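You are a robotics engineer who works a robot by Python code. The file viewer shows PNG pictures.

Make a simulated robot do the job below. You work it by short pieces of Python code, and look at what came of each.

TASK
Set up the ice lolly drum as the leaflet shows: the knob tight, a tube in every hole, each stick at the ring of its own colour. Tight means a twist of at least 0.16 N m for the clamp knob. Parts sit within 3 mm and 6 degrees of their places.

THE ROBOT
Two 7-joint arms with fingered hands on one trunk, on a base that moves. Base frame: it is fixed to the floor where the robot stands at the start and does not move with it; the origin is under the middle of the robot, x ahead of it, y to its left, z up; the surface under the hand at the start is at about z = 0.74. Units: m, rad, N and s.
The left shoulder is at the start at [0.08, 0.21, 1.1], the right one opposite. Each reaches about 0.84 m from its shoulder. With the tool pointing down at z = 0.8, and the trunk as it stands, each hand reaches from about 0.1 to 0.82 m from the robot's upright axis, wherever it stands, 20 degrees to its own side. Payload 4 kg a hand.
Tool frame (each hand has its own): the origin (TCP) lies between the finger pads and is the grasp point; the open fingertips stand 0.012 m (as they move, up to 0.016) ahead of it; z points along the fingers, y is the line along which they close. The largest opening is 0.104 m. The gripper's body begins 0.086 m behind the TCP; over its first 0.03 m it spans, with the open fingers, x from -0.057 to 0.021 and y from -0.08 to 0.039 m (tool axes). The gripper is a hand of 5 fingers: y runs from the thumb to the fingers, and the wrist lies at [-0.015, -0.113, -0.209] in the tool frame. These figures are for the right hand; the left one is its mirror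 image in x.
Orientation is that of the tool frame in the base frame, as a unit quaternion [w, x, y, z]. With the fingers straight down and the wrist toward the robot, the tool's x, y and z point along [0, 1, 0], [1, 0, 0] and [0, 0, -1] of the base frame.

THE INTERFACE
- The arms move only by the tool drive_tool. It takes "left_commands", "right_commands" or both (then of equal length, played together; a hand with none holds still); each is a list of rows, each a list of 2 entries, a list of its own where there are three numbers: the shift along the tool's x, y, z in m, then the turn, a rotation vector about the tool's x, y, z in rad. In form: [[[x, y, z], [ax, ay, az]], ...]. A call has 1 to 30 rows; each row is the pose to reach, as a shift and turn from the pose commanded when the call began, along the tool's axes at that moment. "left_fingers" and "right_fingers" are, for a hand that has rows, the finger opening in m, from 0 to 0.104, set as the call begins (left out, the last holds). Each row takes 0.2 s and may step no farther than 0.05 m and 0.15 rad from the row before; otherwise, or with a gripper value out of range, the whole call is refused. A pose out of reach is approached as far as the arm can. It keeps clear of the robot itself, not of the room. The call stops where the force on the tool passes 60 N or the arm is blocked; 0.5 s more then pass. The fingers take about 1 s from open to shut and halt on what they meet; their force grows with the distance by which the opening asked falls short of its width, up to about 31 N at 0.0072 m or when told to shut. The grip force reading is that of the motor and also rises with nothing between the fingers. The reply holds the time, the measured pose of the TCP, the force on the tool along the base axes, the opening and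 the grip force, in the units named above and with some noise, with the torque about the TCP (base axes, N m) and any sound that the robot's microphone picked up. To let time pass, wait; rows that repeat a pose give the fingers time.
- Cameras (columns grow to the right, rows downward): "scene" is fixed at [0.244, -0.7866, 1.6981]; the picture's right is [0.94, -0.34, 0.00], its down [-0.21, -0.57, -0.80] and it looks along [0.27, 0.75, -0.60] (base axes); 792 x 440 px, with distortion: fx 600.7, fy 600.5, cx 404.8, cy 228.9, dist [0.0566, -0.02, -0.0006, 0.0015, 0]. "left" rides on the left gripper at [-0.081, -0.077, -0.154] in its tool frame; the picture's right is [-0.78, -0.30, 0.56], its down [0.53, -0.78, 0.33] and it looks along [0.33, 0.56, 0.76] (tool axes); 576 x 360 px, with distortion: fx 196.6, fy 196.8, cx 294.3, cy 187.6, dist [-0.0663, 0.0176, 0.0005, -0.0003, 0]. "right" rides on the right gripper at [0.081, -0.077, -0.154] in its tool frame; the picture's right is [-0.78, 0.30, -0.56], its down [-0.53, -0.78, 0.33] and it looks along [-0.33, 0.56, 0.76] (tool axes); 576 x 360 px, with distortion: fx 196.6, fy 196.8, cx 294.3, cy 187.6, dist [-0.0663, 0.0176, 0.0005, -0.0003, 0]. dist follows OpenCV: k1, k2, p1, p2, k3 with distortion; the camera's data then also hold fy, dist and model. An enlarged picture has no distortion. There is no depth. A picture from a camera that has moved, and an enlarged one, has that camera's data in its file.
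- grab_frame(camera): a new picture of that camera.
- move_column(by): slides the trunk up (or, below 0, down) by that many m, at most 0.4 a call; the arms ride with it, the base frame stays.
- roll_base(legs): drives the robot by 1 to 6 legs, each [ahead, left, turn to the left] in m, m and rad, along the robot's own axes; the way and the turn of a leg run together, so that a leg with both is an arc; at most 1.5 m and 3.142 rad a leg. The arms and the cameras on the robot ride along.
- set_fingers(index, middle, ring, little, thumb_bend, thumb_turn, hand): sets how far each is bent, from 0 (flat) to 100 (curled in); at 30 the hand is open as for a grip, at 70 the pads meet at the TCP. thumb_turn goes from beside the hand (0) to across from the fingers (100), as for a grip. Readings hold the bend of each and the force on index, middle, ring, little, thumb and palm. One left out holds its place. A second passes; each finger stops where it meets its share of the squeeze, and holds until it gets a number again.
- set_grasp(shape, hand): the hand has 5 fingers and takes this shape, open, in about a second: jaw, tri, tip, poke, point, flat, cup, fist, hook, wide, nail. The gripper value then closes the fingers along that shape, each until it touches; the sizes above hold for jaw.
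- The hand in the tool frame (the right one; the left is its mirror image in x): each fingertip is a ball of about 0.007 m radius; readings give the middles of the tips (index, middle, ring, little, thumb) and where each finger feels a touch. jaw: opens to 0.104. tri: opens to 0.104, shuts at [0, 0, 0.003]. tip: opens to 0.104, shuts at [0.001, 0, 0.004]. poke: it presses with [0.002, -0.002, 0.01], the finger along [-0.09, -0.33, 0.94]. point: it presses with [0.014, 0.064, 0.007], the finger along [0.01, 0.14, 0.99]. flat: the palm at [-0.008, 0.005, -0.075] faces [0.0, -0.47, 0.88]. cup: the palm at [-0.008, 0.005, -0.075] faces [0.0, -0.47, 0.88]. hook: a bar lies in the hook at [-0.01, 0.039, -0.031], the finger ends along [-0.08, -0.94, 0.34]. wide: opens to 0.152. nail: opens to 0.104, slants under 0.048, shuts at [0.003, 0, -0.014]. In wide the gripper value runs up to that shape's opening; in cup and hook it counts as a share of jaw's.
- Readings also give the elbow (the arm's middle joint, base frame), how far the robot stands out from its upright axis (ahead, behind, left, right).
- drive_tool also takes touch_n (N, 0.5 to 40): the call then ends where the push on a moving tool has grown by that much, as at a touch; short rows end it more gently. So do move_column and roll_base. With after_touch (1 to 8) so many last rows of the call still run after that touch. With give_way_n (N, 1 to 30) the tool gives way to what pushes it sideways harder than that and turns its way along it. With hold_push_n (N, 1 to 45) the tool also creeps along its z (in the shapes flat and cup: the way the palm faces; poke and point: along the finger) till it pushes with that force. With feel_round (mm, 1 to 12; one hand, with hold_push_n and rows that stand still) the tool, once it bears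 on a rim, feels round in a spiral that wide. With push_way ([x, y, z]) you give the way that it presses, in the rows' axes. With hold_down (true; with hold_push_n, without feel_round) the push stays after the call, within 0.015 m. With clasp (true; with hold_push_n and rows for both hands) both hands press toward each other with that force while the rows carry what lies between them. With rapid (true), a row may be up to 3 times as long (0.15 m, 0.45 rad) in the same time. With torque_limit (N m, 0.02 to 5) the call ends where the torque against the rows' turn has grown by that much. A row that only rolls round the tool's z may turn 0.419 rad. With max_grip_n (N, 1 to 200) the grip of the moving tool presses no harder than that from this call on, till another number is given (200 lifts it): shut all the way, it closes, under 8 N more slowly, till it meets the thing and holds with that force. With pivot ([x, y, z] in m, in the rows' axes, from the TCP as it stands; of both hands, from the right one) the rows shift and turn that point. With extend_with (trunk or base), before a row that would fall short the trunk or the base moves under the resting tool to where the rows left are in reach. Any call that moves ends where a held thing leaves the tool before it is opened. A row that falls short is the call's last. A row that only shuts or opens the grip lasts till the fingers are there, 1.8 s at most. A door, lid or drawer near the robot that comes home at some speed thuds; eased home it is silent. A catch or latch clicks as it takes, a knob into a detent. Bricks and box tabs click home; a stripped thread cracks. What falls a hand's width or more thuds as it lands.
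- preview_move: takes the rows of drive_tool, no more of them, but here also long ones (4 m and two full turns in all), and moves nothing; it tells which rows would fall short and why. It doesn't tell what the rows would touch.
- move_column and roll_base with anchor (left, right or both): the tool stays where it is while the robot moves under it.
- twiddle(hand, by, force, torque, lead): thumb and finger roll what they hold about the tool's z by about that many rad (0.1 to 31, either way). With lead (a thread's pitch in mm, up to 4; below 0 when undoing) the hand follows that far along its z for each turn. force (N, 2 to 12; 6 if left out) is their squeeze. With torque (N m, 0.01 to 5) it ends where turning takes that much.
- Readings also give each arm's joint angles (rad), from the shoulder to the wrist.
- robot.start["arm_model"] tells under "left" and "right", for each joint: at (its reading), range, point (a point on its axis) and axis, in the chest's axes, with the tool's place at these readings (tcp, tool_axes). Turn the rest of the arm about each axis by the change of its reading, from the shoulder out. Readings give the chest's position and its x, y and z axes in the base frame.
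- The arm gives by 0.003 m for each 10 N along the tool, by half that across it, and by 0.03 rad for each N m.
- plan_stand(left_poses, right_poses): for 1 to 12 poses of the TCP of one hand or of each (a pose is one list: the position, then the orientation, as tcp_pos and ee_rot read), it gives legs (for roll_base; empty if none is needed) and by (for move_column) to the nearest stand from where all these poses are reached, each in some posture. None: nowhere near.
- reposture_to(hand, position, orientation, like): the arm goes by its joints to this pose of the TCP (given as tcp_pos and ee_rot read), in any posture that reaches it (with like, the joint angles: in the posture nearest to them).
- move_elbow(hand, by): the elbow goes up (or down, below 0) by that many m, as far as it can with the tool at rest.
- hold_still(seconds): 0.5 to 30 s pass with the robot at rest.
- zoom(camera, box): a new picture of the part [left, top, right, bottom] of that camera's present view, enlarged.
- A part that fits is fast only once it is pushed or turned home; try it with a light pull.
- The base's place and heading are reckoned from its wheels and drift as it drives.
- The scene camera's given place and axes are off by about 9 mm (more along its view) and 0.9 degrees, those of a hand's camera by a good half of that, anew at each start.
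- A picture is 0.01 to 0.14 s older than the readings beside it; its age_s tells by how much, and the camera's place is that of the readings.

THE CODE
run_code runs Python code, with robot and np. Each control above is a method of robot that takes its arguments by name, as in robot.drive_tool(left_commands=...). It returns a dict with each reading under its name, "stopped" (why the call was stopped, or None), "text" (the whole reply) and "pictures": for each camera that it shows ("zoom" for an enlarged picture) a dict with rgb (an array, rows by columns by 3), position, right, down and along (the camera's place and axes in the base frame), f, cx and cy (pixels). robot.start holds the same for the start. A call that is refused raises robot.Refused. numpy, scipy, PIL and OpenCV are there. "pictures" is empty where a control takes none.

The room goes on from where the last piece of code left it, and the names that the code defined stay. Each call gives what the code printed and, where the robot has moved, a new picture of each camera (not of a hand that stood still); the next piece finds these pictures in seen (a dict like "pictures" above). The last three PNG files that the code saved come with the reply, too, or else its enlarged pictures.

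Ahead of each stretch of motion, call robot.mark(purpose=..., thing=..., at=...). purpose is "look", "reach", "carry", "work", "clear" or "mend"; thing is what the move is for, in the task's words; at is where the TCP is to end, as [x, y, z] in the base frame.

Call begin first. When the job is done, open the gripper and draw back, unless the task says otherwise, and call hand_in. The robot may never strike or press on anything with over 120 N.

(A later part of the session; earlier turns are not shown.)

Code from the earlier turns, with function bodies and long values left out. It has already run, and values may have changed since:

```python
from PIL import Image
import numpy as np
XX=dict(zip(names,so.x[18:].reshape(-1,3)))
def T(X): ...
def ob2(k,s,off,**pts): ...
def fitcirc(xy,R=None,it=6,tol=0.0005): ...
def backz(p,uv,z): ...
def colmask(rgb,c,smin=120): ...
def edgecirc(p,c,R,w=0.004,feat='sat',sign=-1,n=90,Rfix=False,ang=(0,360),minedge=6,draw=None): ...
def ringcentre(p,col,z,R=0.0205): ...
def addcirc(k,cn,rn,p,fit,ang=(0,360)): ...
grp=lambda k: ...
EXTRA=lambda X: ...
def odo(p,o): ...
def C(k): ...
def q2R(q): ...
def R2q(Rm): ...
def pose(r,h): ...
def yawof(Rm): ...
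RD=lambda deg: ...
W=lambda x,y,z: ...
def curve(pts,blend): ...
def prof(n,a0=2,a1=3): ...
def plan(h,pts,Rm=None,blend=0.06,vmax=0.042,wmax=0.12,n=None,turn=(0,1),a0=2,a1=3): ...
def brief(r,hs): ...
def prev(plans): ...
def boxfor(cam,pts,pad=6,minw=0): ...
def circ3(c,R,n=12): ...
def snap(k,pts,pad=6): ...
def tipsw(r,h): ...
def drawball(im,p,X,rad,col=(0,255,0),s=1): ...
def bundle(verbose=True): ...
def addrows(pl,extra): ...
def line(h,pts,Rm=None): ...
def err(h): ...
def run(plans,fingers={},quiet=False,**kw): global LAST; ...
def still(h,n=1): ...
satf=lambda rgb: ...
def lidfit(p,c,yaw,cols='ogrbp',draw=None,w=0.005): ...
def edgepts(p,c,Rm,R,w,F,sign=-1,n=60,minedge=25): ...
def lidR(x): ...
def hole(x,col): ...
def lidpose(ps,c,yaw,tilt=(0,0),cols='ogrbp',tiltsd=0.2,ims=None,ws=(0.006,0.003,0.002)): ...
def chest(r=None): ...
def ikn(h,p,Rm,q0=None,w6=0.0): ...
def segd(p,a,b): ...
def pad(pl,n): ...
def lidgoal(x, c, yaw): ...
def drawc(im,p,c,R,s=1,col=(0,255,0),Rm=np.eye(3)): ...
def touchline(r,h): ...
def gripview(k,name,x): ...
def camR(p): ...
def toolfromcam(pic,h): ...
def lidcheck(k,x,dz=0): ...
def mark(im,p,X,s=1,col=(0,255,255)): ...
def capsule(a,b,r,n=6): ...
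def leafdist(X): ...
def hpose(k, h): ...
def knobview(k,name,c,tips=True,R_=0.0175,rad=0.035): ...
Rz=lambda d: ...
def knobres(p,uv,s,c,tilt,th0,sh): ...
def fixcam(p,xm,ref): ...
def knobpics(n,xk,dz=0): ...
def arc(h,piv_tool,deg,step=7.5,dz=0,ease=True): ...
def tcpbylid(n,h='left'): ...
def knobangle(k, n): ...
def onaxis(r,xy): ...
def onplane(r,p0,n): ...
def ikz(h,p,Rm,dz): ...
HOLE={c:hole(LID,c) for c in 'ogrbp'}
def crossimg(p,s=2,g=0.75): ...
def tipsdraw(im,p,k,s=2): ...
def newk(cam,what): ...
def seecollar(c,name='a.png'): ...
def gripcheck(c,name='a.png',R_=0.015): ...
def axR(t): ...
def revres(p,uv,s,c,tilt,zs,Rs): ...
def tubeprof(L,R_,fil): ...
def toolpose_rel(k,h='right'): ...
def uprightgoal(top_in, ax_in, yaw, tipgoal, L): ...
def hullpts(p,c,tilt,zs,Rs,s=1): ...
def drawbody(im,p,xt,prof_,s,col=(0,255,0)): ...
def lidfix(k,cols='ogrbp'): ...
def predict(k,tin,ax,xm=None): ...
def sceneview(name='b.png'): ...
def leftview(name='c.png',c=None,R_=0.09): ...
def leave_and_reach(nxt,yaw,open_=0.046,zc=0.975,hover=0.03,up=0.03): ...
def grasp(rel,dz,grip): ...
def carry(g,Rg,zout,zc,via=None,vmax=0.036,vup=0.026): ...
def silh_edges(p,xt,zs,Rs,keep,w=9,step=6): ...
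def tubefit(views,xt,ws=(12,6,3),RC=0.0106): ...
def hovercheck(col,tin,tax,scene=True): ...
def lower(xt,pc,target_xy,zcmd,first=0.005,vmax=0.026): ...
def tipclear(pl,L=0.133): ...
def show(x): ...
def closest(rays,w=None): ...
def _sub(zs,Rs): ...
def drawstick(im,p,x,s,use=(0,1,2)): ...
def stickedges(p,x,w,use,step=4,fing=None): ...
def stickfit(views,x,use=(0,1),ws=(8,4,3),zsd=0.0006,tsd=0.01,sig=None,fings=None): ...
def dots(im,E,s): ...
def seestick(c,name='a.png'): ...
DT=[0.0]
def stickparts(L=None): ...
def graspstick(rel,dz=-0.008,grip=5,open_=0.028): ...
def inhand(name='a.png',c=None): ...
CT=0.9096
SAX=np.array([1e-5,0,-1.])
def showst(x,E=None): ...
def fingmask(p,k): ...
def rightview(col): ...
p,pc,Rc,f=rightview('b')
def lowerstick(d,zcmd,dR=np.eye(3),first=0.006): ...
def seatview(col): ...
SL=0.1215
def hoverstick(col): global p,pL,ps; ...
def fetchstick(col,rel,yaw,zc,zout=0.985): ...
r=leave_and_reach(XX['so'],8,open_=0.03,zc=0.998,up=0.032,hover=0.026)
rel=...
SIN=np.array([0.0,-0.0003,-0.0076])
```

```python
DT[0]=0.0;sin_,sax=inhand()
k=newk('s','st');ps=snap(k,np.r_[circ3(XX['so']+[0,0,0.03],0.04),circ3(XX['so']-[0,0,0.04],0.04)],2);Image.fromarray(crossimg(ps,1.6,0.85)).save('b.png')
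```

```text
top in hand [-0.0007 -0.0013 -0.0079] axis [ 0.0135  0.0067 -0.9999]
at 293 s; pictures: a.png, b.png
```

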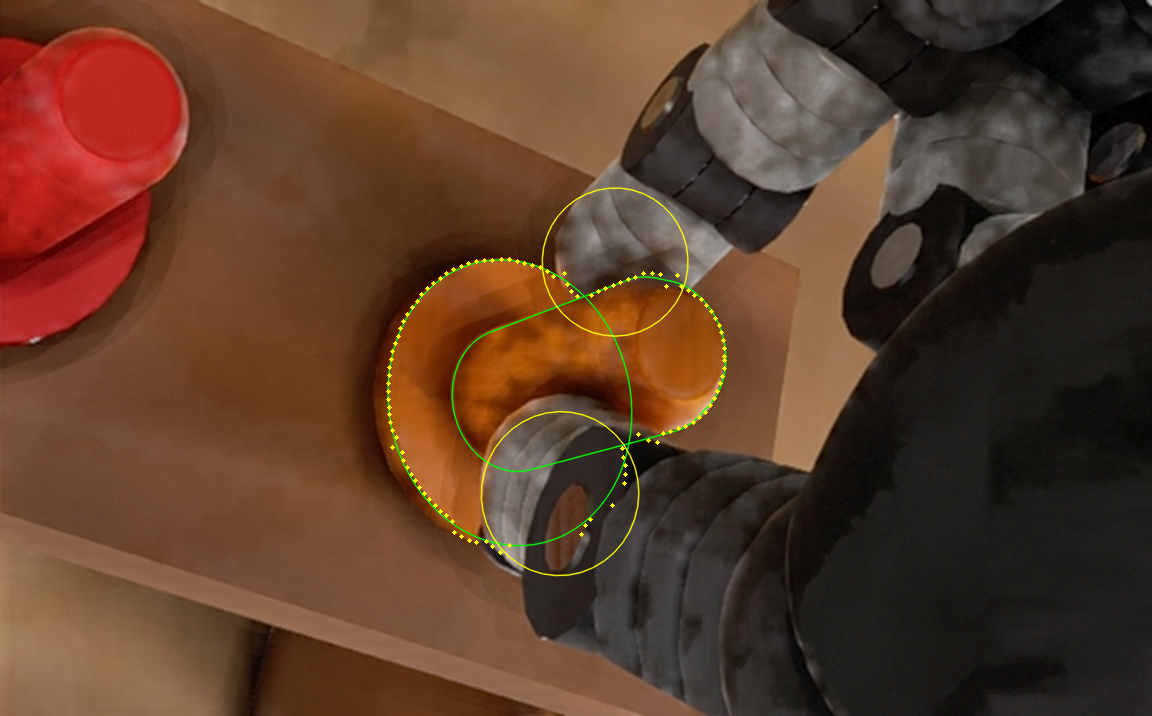

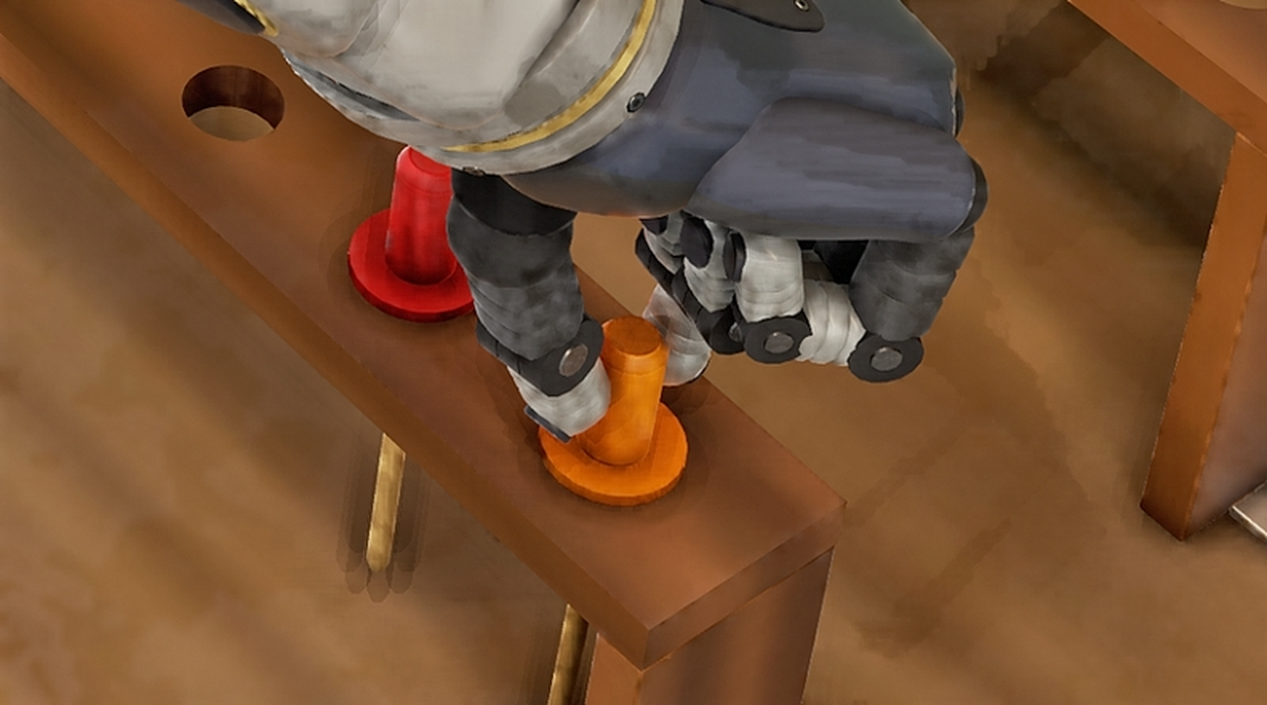

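```python
g,Rg=uprightgoal(SIN,SAX,18,np.r_[HOLE['o'][:2],CT+0.013],SL)
r=carry(g,Rg,0.985,1.054)
if r is not None and not r['stopped']:res=hoverstick('o')
```

```text
t 297.1 stopped None
right [0.6754 0.2523 1.0351] yaw 17.82 z [-0.0004  0.0028 -1.    ] err [ 0.0007  0.0003 -0.0014] F [0.1, 0.1, -0.5] M [-0.02, -0.04, -0.02] w 0.0036 g 3.3 ff [3.8, 0.0, 0.0, 0.0, 4.0, 0.0]
  > right joints allow a turn about the tool's z of: [1.745, -2.443]
right_bend: [65.0, 97.0, 99.0, 100.0, 66.0, 100.0]
right_fingertips: [[0.0016, 0.0089, 0.0047], [-0.009, -0.0029, -0.0548], [-0.0255, -0.0058, -0.0602], [-0.0361, -0.0069, -0.0663], [0.0004, -0.0144, 0.0026]]
right_touch: [[-0.0001, 0.0053, 0.0049], -, -, -, [0.0001, -0.0089, 0.0041]]
collar (right) (array([0.6752, 0.2537, 0.9096]), np.float64(0.01488581973291843), np.float64(0.9333333333333333)) hole [0.6744 0.2519 0.8953] tcp [0.6748 0.2517 1.0359]
right only: top [0.6739 0.2504 1.0434] [ 0.2355 -0.0892] top-collar [-0.0013 -0.0033  0.1338] tip-collar [-0.0011 -0.0028  0.0123] in hand [-0.0009 -0.0013 -0.0075]
side: top [0.6743 0.2486 1.0437] [-0.6821  2.6135] top-hole [-0.0001 -0.0033  0.1484] tip-hole [-0.0056 -0.0047  0.0271]
at 297 s; pictures: scene, right, a.png, b.png, c.png
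```

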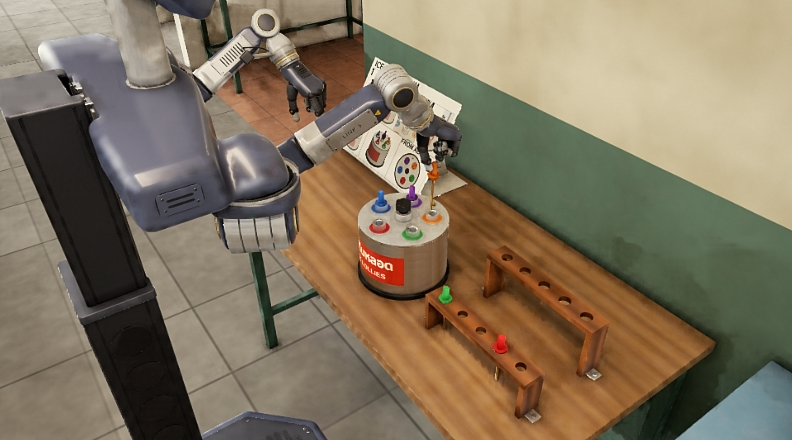

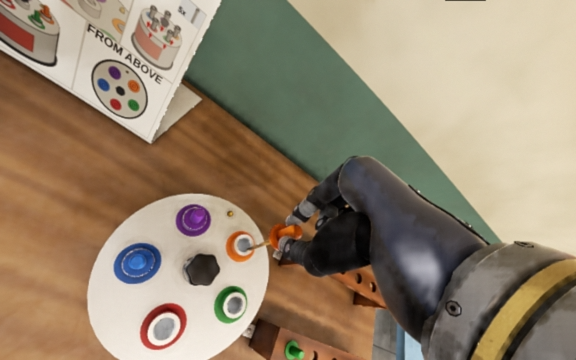

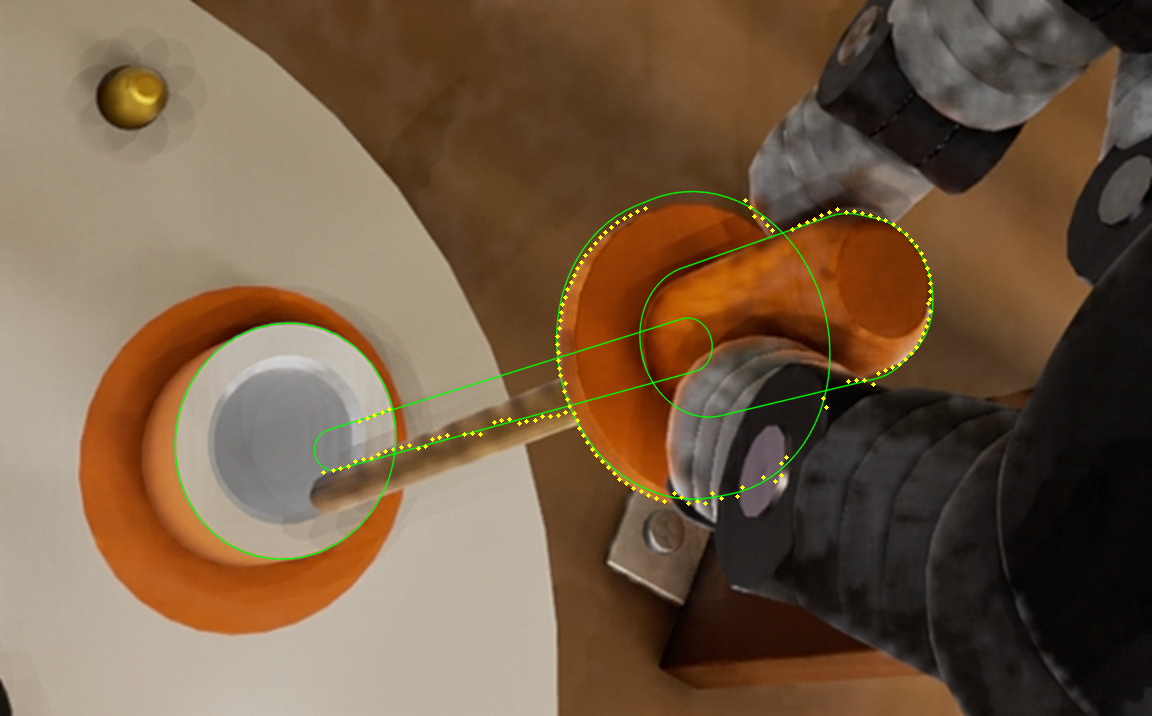

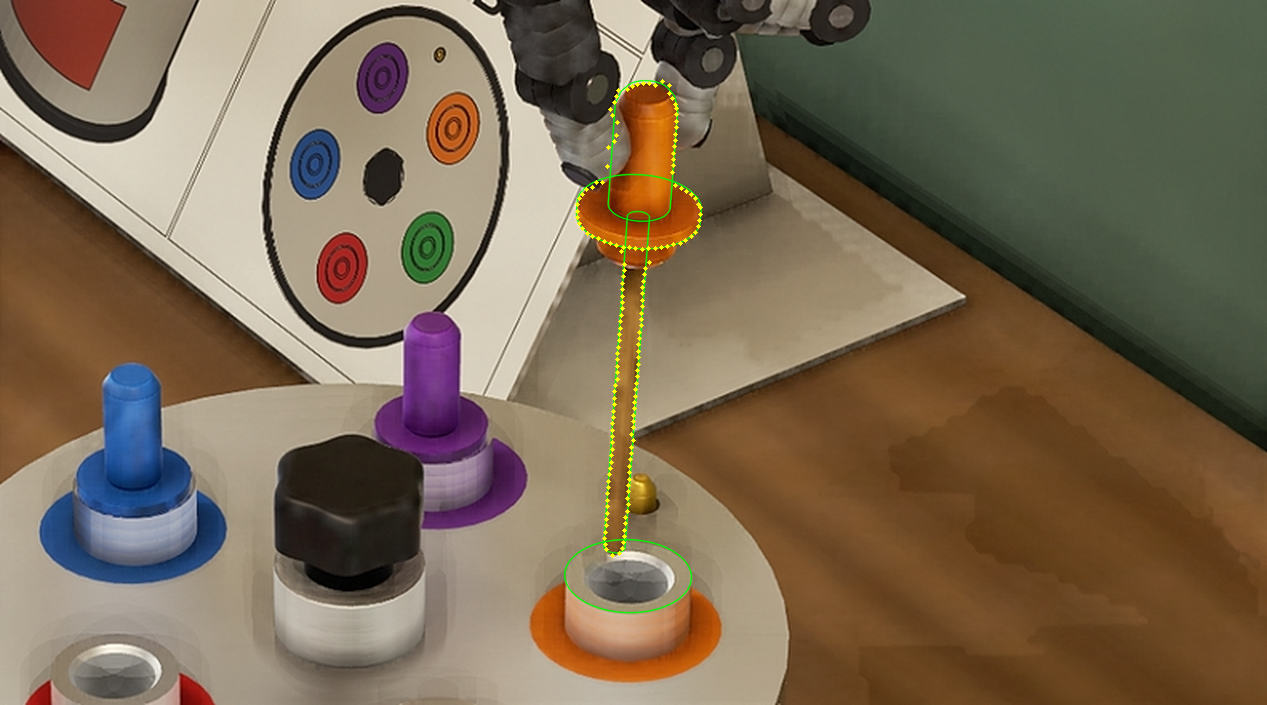

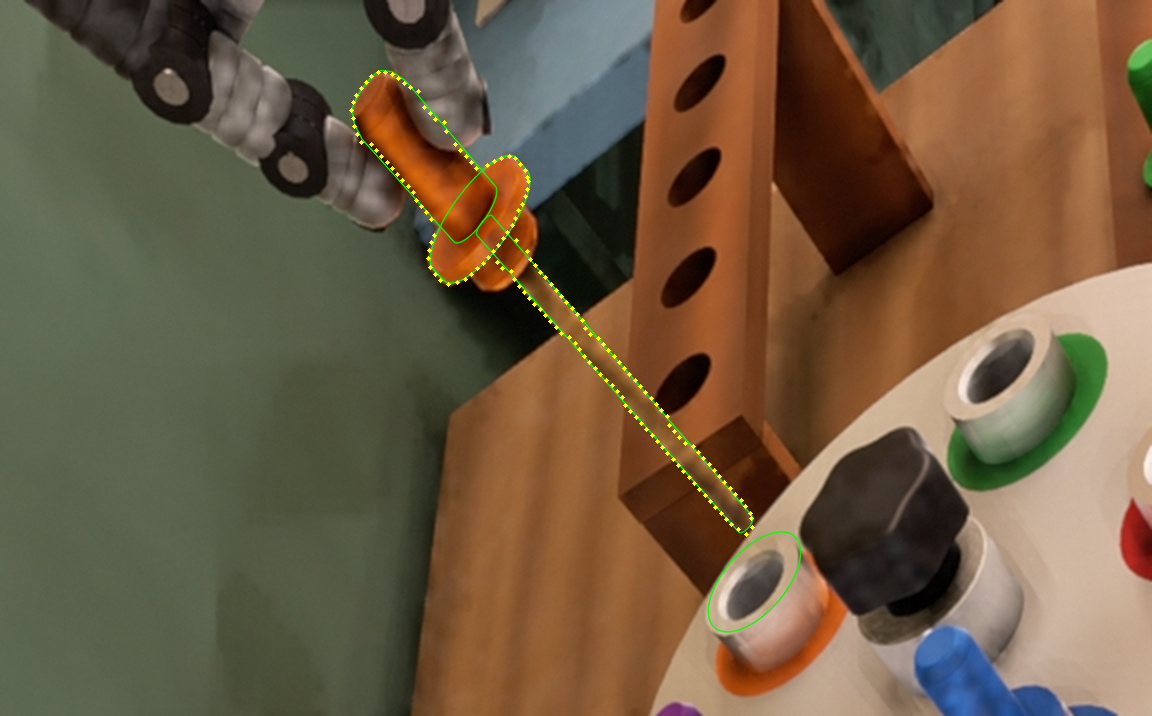

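```python
xr,xs,cc=res
x1=xr.copy();x1[3:]=xs[3:]
xr,E=stickfit([p],x1,use=(0,1,2),ws=(8,5,3),zsd=0.001,tsd=0.05)
print('right only: top',xr[:3],np.degrees(xr[3:]),'top-collar',xr[:3]-cc,'tip-collar',xr[:3]-axR(xr[3:])[:,2]*SL-cc)
im=crossimg(p,2,0.9);drawstick(im,p,xr,2);dots(im,E[0],2);Image.fromarray(im).save('a.png')
```

```text
right only: top [0.6745 0.2505 1.0432] [-1.5008  1.9781] top-collar [-0.0007 -0.0032  0.1336] tip-collar [-0.0049 -0.0063  0.0122]
at 297 s; pictures: a.png
```

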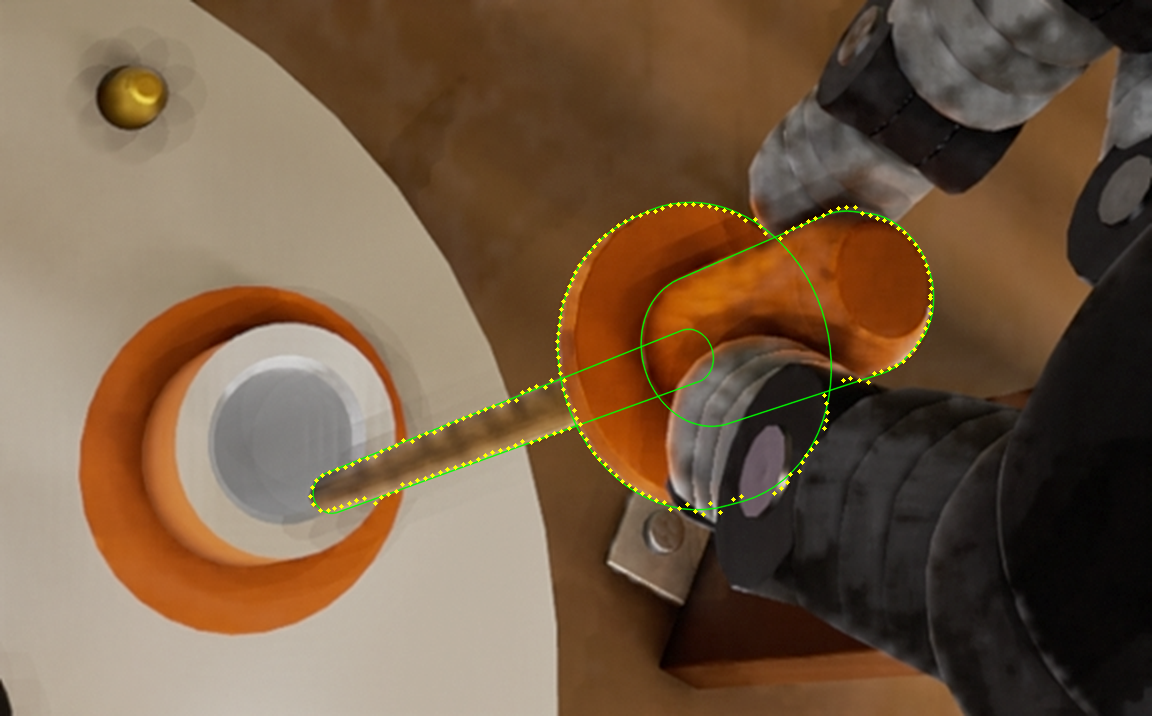

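```python
r=lowerstick(np.array([0.0008,0.0030]),0.9341,dR=axR(np.radians([-1.1,2.3])).T,first=0.004)
seatview('o')
```

```text
t 299.0 stopped None
right [0.6764 0.2542 0.9347] yaw 17.65 z [ 0.039   0.0161 -0.9991] err [ 0.0009 -0.0008  0.0006] F [0.1, 0.6, -0.1] M [0.04, -0.01, 0.0] w 0.0036 g 3.5 ff [3.8, 0.0, 0.0, 0.0, 4.1, 0.0]
  > right joints allow a turn about the tool's z of: [2.269, -2.793]
right_bend: [65.0, 97.0, 99.0, 100.0, 66.0, 100.0]
right_fingertips: [[0.0016, 0.0089, 0.0047], [-0.009, -0.0029, -0.0548], [-0.0255, -0.0058, -0.0602], [-0.0361, -0.0069, -0.0663], [0.0004, -0.0144, 0.0026]]
right_touch: [[0.0002, 0.0051, 0.0046], -, -, -, [-0.0002, -0.0097, 0.004]]
at 299 s; pictures: scene, right, b.png, c.png
```

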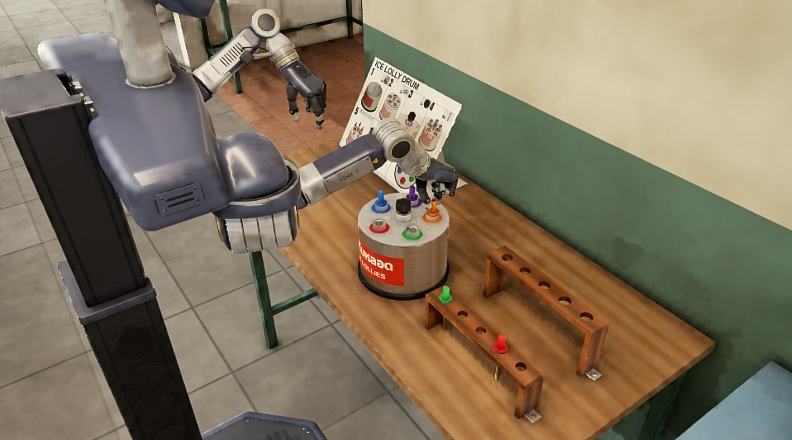

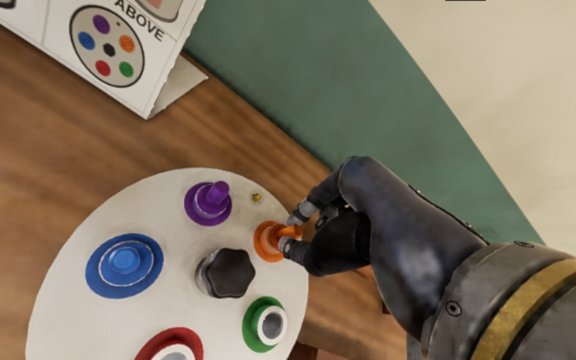

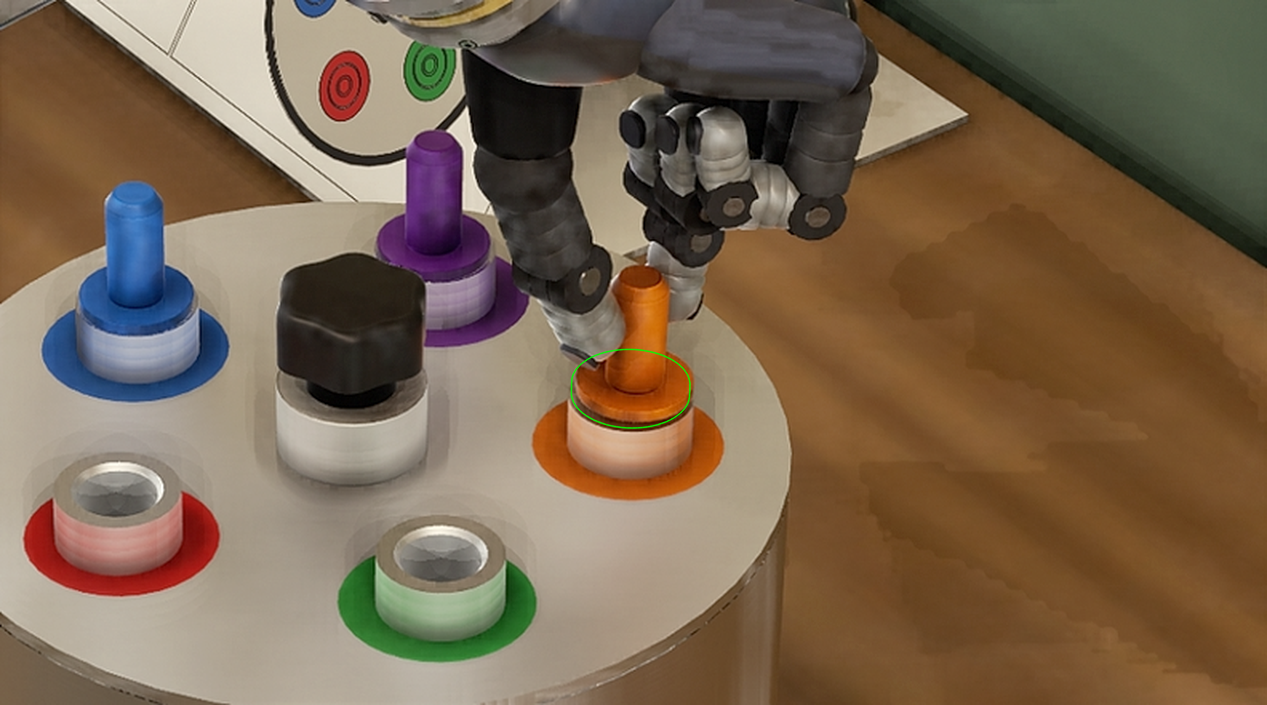

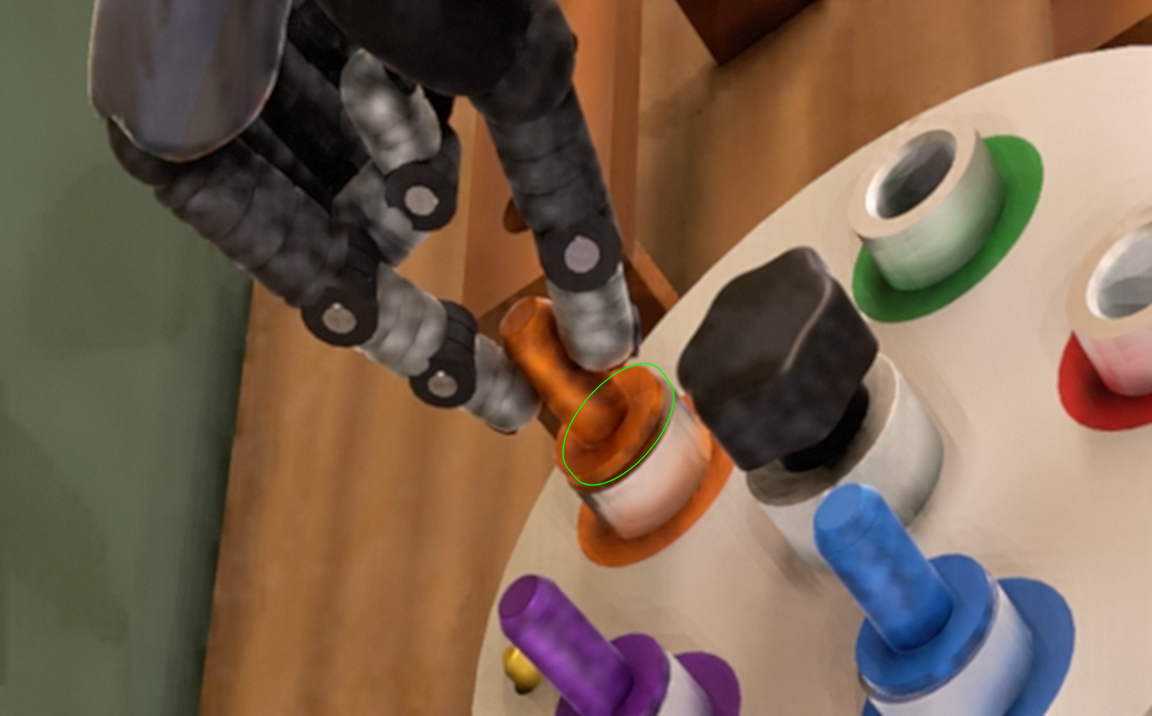

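```python
NEXTTHING='red stick'
r=leave_and_reach(XX['sr']+[0.001,0,0],6,open_=0.03,zc=0.995,up=0.032,hover=0.026)
THING='red stick'
if r is not None:
    DT[0]=0.0;rel=seestick(XX['sr']);p2=leftview('b.png')
```

```text
t 303.9 stopped None
right [ 0.6708 -0.1088  0.8933] yaw 5.75 z [-0.0001  0.0028 -1.    ] err [-0.0003 -0.0004 -0.0014] F [0.0, 0.3, 0.9] M [0.02, 0.02, -0.01] w 0.0273 g 0.1 ff [0.0, 0.0, 0.1, 0.0, 0.1, 0.0]
  > right joints allow a turn about the tool's z of: [3.665, -2.094]
stick [ 0.6715 -0.1078  0.8683] [-0.0204 -0.0454] cam tcp [ 0.6698 -0.1081  0.8928] read [ 0.6708 -0.1088  0.8933] rel [ 0.0017  0.0003 -0.0245]
at 304 s; pictures: scene, right, a.png, b.png
```

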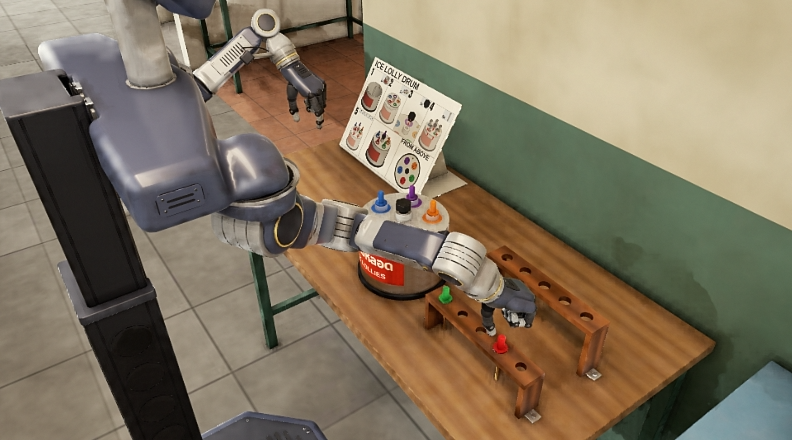

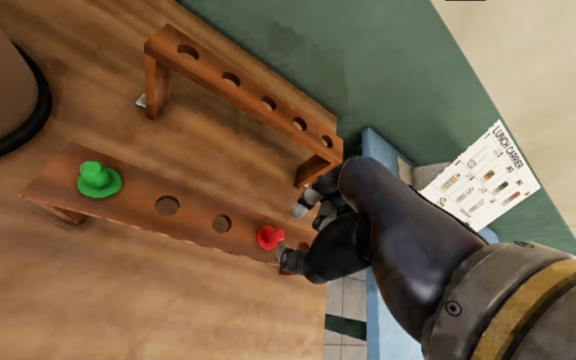

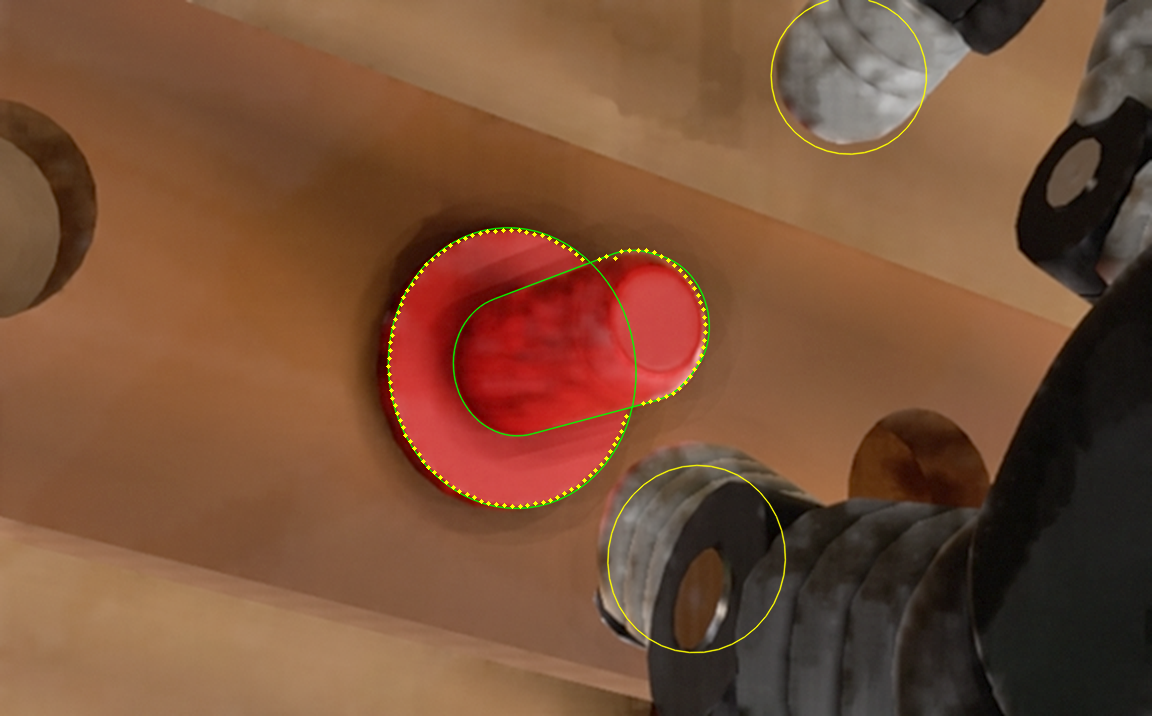

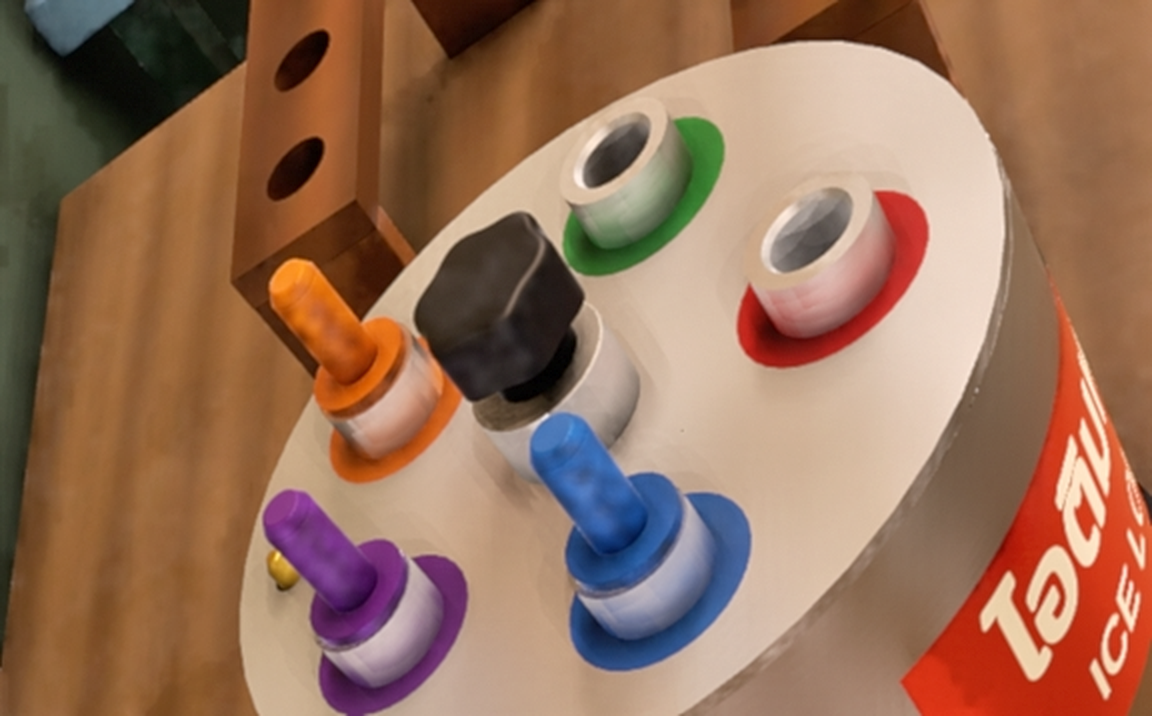

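```python
def fetchstick(col,rel,yaw,zc,zout=0.985):
    r=graspstick(rel,open_=0.03)
    ft=np.array(r['right_fingertips'],float);gap=np.linalg.norm(ft[0]-ft[4]);ff=r['right_finger forces']
    if not(0.021<gap<0.028 and min(ff[0],ff[4])>1.5):print('odd grip',gap);return None
    g,Rg=uprightgoal(SIN,SAX,yaw,np.r_[HOLE[col][:2],CT+0.013],SL)
    r=carry(g,Rg,zout,zc)
    if r is None or r['stopped']:return None
    return hoverstick(col)
res=fetchstick('r',rel+[-0.0007,0,-0.001],-10,1.054)
```

```text
t 306.7 stopped None
right [ 0.6727 -0.1086  0.8613] yaw 5.75 z [-0.0001  0.0028 -1.    ] err [ 0.0006 -0.0005  0.0001] F [-0.2, 0.7, -0.3] M [0.0, 0.02, 0.0] w 0.0064 g 4.9 ff [6.2, 0.0, 0.0, 0.1, 6.3, 0.1]
  > right joints allow a turn about the tool's z of: [3.665, -2.094]
right_bend: [66.0, 96.0, 99.0, 99.0, 66.0, 100.0]
right_fingertips: [[0.0014, 0.0101, 0.0057], [-0.0086, -0.0048, -0.0514], [-0.0251, -0.007, -0.0614], [-0.0363, -0.0079, -0.0662], [0.0, -0.0135, 0.0026]]
right_touch: [[0.0011, 0.0061, 0.0034], -, -, -, [0.0, -0.0075, 0.0034]]
t 311.3 stopped None
right [0.5516 0.2561 1.0368] yaw -10.23 z [-0.0018 -0.0041 -1.    ] err [ 0.0025 -0.0001  0.0003] F [-0.4, 0.9, 0.1] M [0.01, 0.0, -0.02] w 0.0065 g 4.9 ff [6.0, 0.0, 0.0, 0.1, 6.0, 0.0]
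  > right joints allow a turn about the tool's z of: [1.396, -2.269]
right_bend: [66.0, 100.0, 100.0, 100.0, 66.0, 100.0]
right_fingertips: [[0.0013, 0.0099, 0.0038], [-0.0075, -0.0032, -0.0568], [-0.025, -0.0064, -0.0643], [-0.0368, -0.0063, -0.0688], [-0.0001, -0.013, 0.0034]]
right_touch: [[0.0005, 0.0064, 0.004], -, -, -, [0.0003, -0.0076, 0.003]]
collar (right) (array([0.5496, 0.2577, 0.9096]), np.float64(0.014879059197457693), np.float64(0.9333333333333333)) hole [0.5488 0.2562 0.8953] tcp [0.5522 0.256  1.0372]
right only: top [0.5526 0.2554 1.0445] [-0.4383  1.2042] top-collar [ 0.003  -0.0023  0.1349] tip-collar [ 0.0004 -0.0032  0.0134] in hand [-0.0006  0.0005 -0.0073]
side: top [0.5516 0.2547 1.046 ] [-0.1613  1.8062] top-hole [ 0.0028 -0.0015  0.1507] tip-hole [-0.001  -0.0019  0.0293]
at 311 s; pictures: scene, right, a.png, b.png, c.png
```

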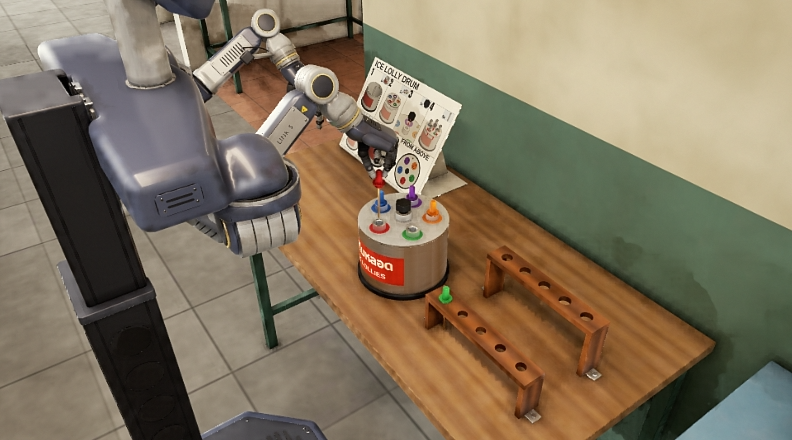

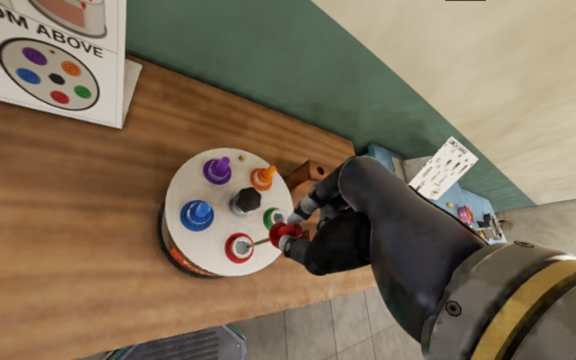

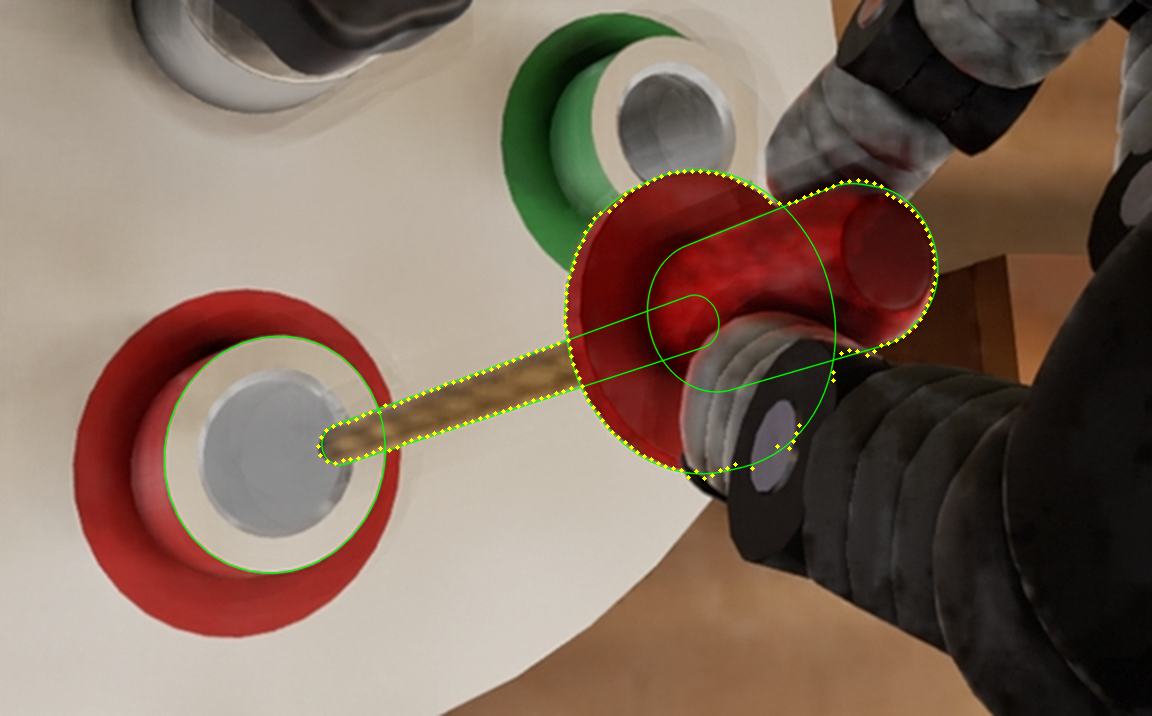

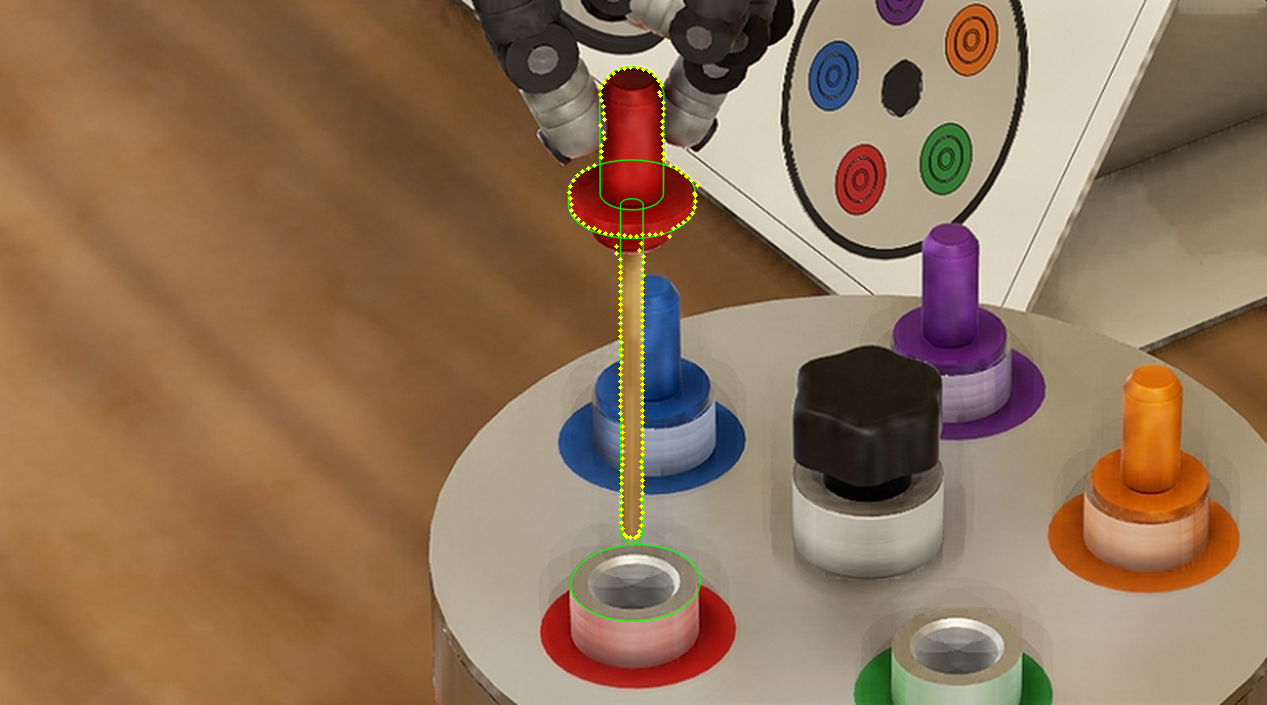

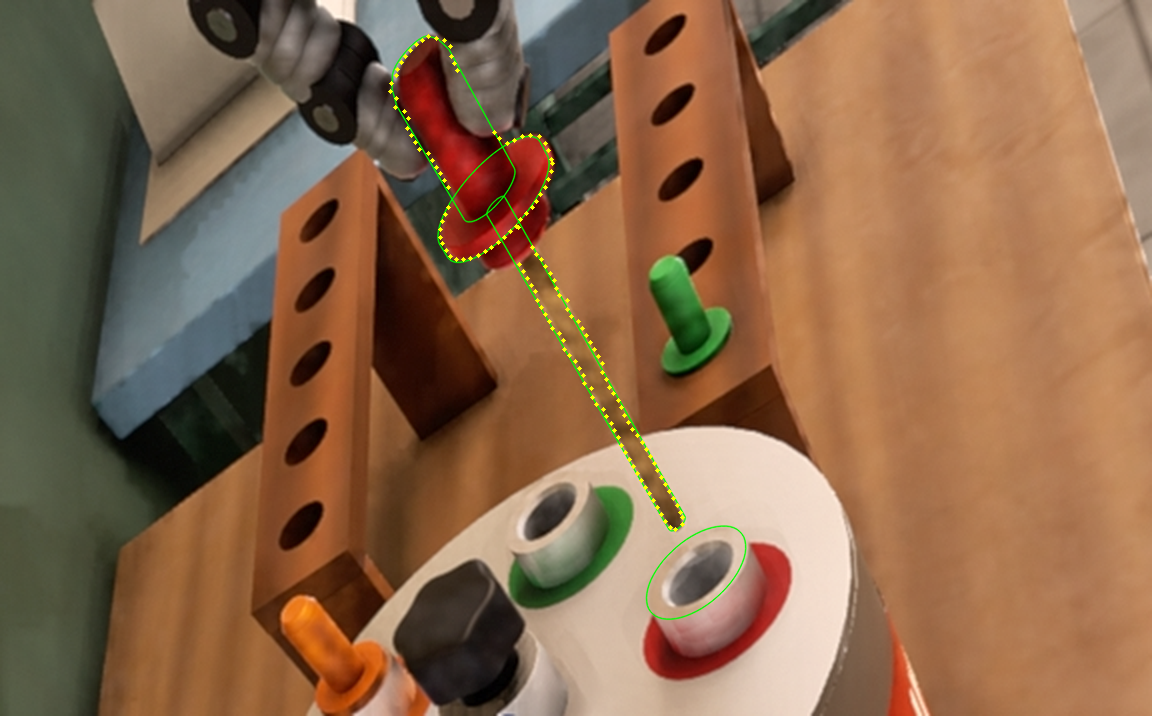

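```python
r=lowerstick(np.array([-0.0027,0.0015]),0.9330,dR=axR(np.radians([-0.3,1.5])).T,first=0.005)
seatview('r')
```

```text
t 313.2 stopped None
right [0.5475 0.2581 0.9325] yaw -10.23 z [ 0.0284  0.0003 -0.9996] err [ 0.0011  0.0004 -0.0005] F [1.6, 0.0, 0.2] M [0.04, -0.03, 0.01] w 0.0068 g 5.0 ff [6.4, 0.0, 0.0, 0.1, 5.8, 0.1]
  > right joints allow a turn about the tool's z of: [2.443, -1.92]
right_bend: [66.0, 100.0, 100.0, 100.0, 66.0, 100.0]
right_fingertips: [[0.0013, 0.0099, 0.0038], [-0.0075, -0.0032, -0.0568], [-0.025, -0.0064, -0.0643], [-0.0368, -0.0063, -0.0688], [-0.0001, -0.013, 0.0034]]
right_touch: [[0.0009, 0.0062, 0.0039], -, -, -, [-0.0008, -0.0079, 0.003]]
at 313 s; pictures: scene, right, b.png, c.png
```

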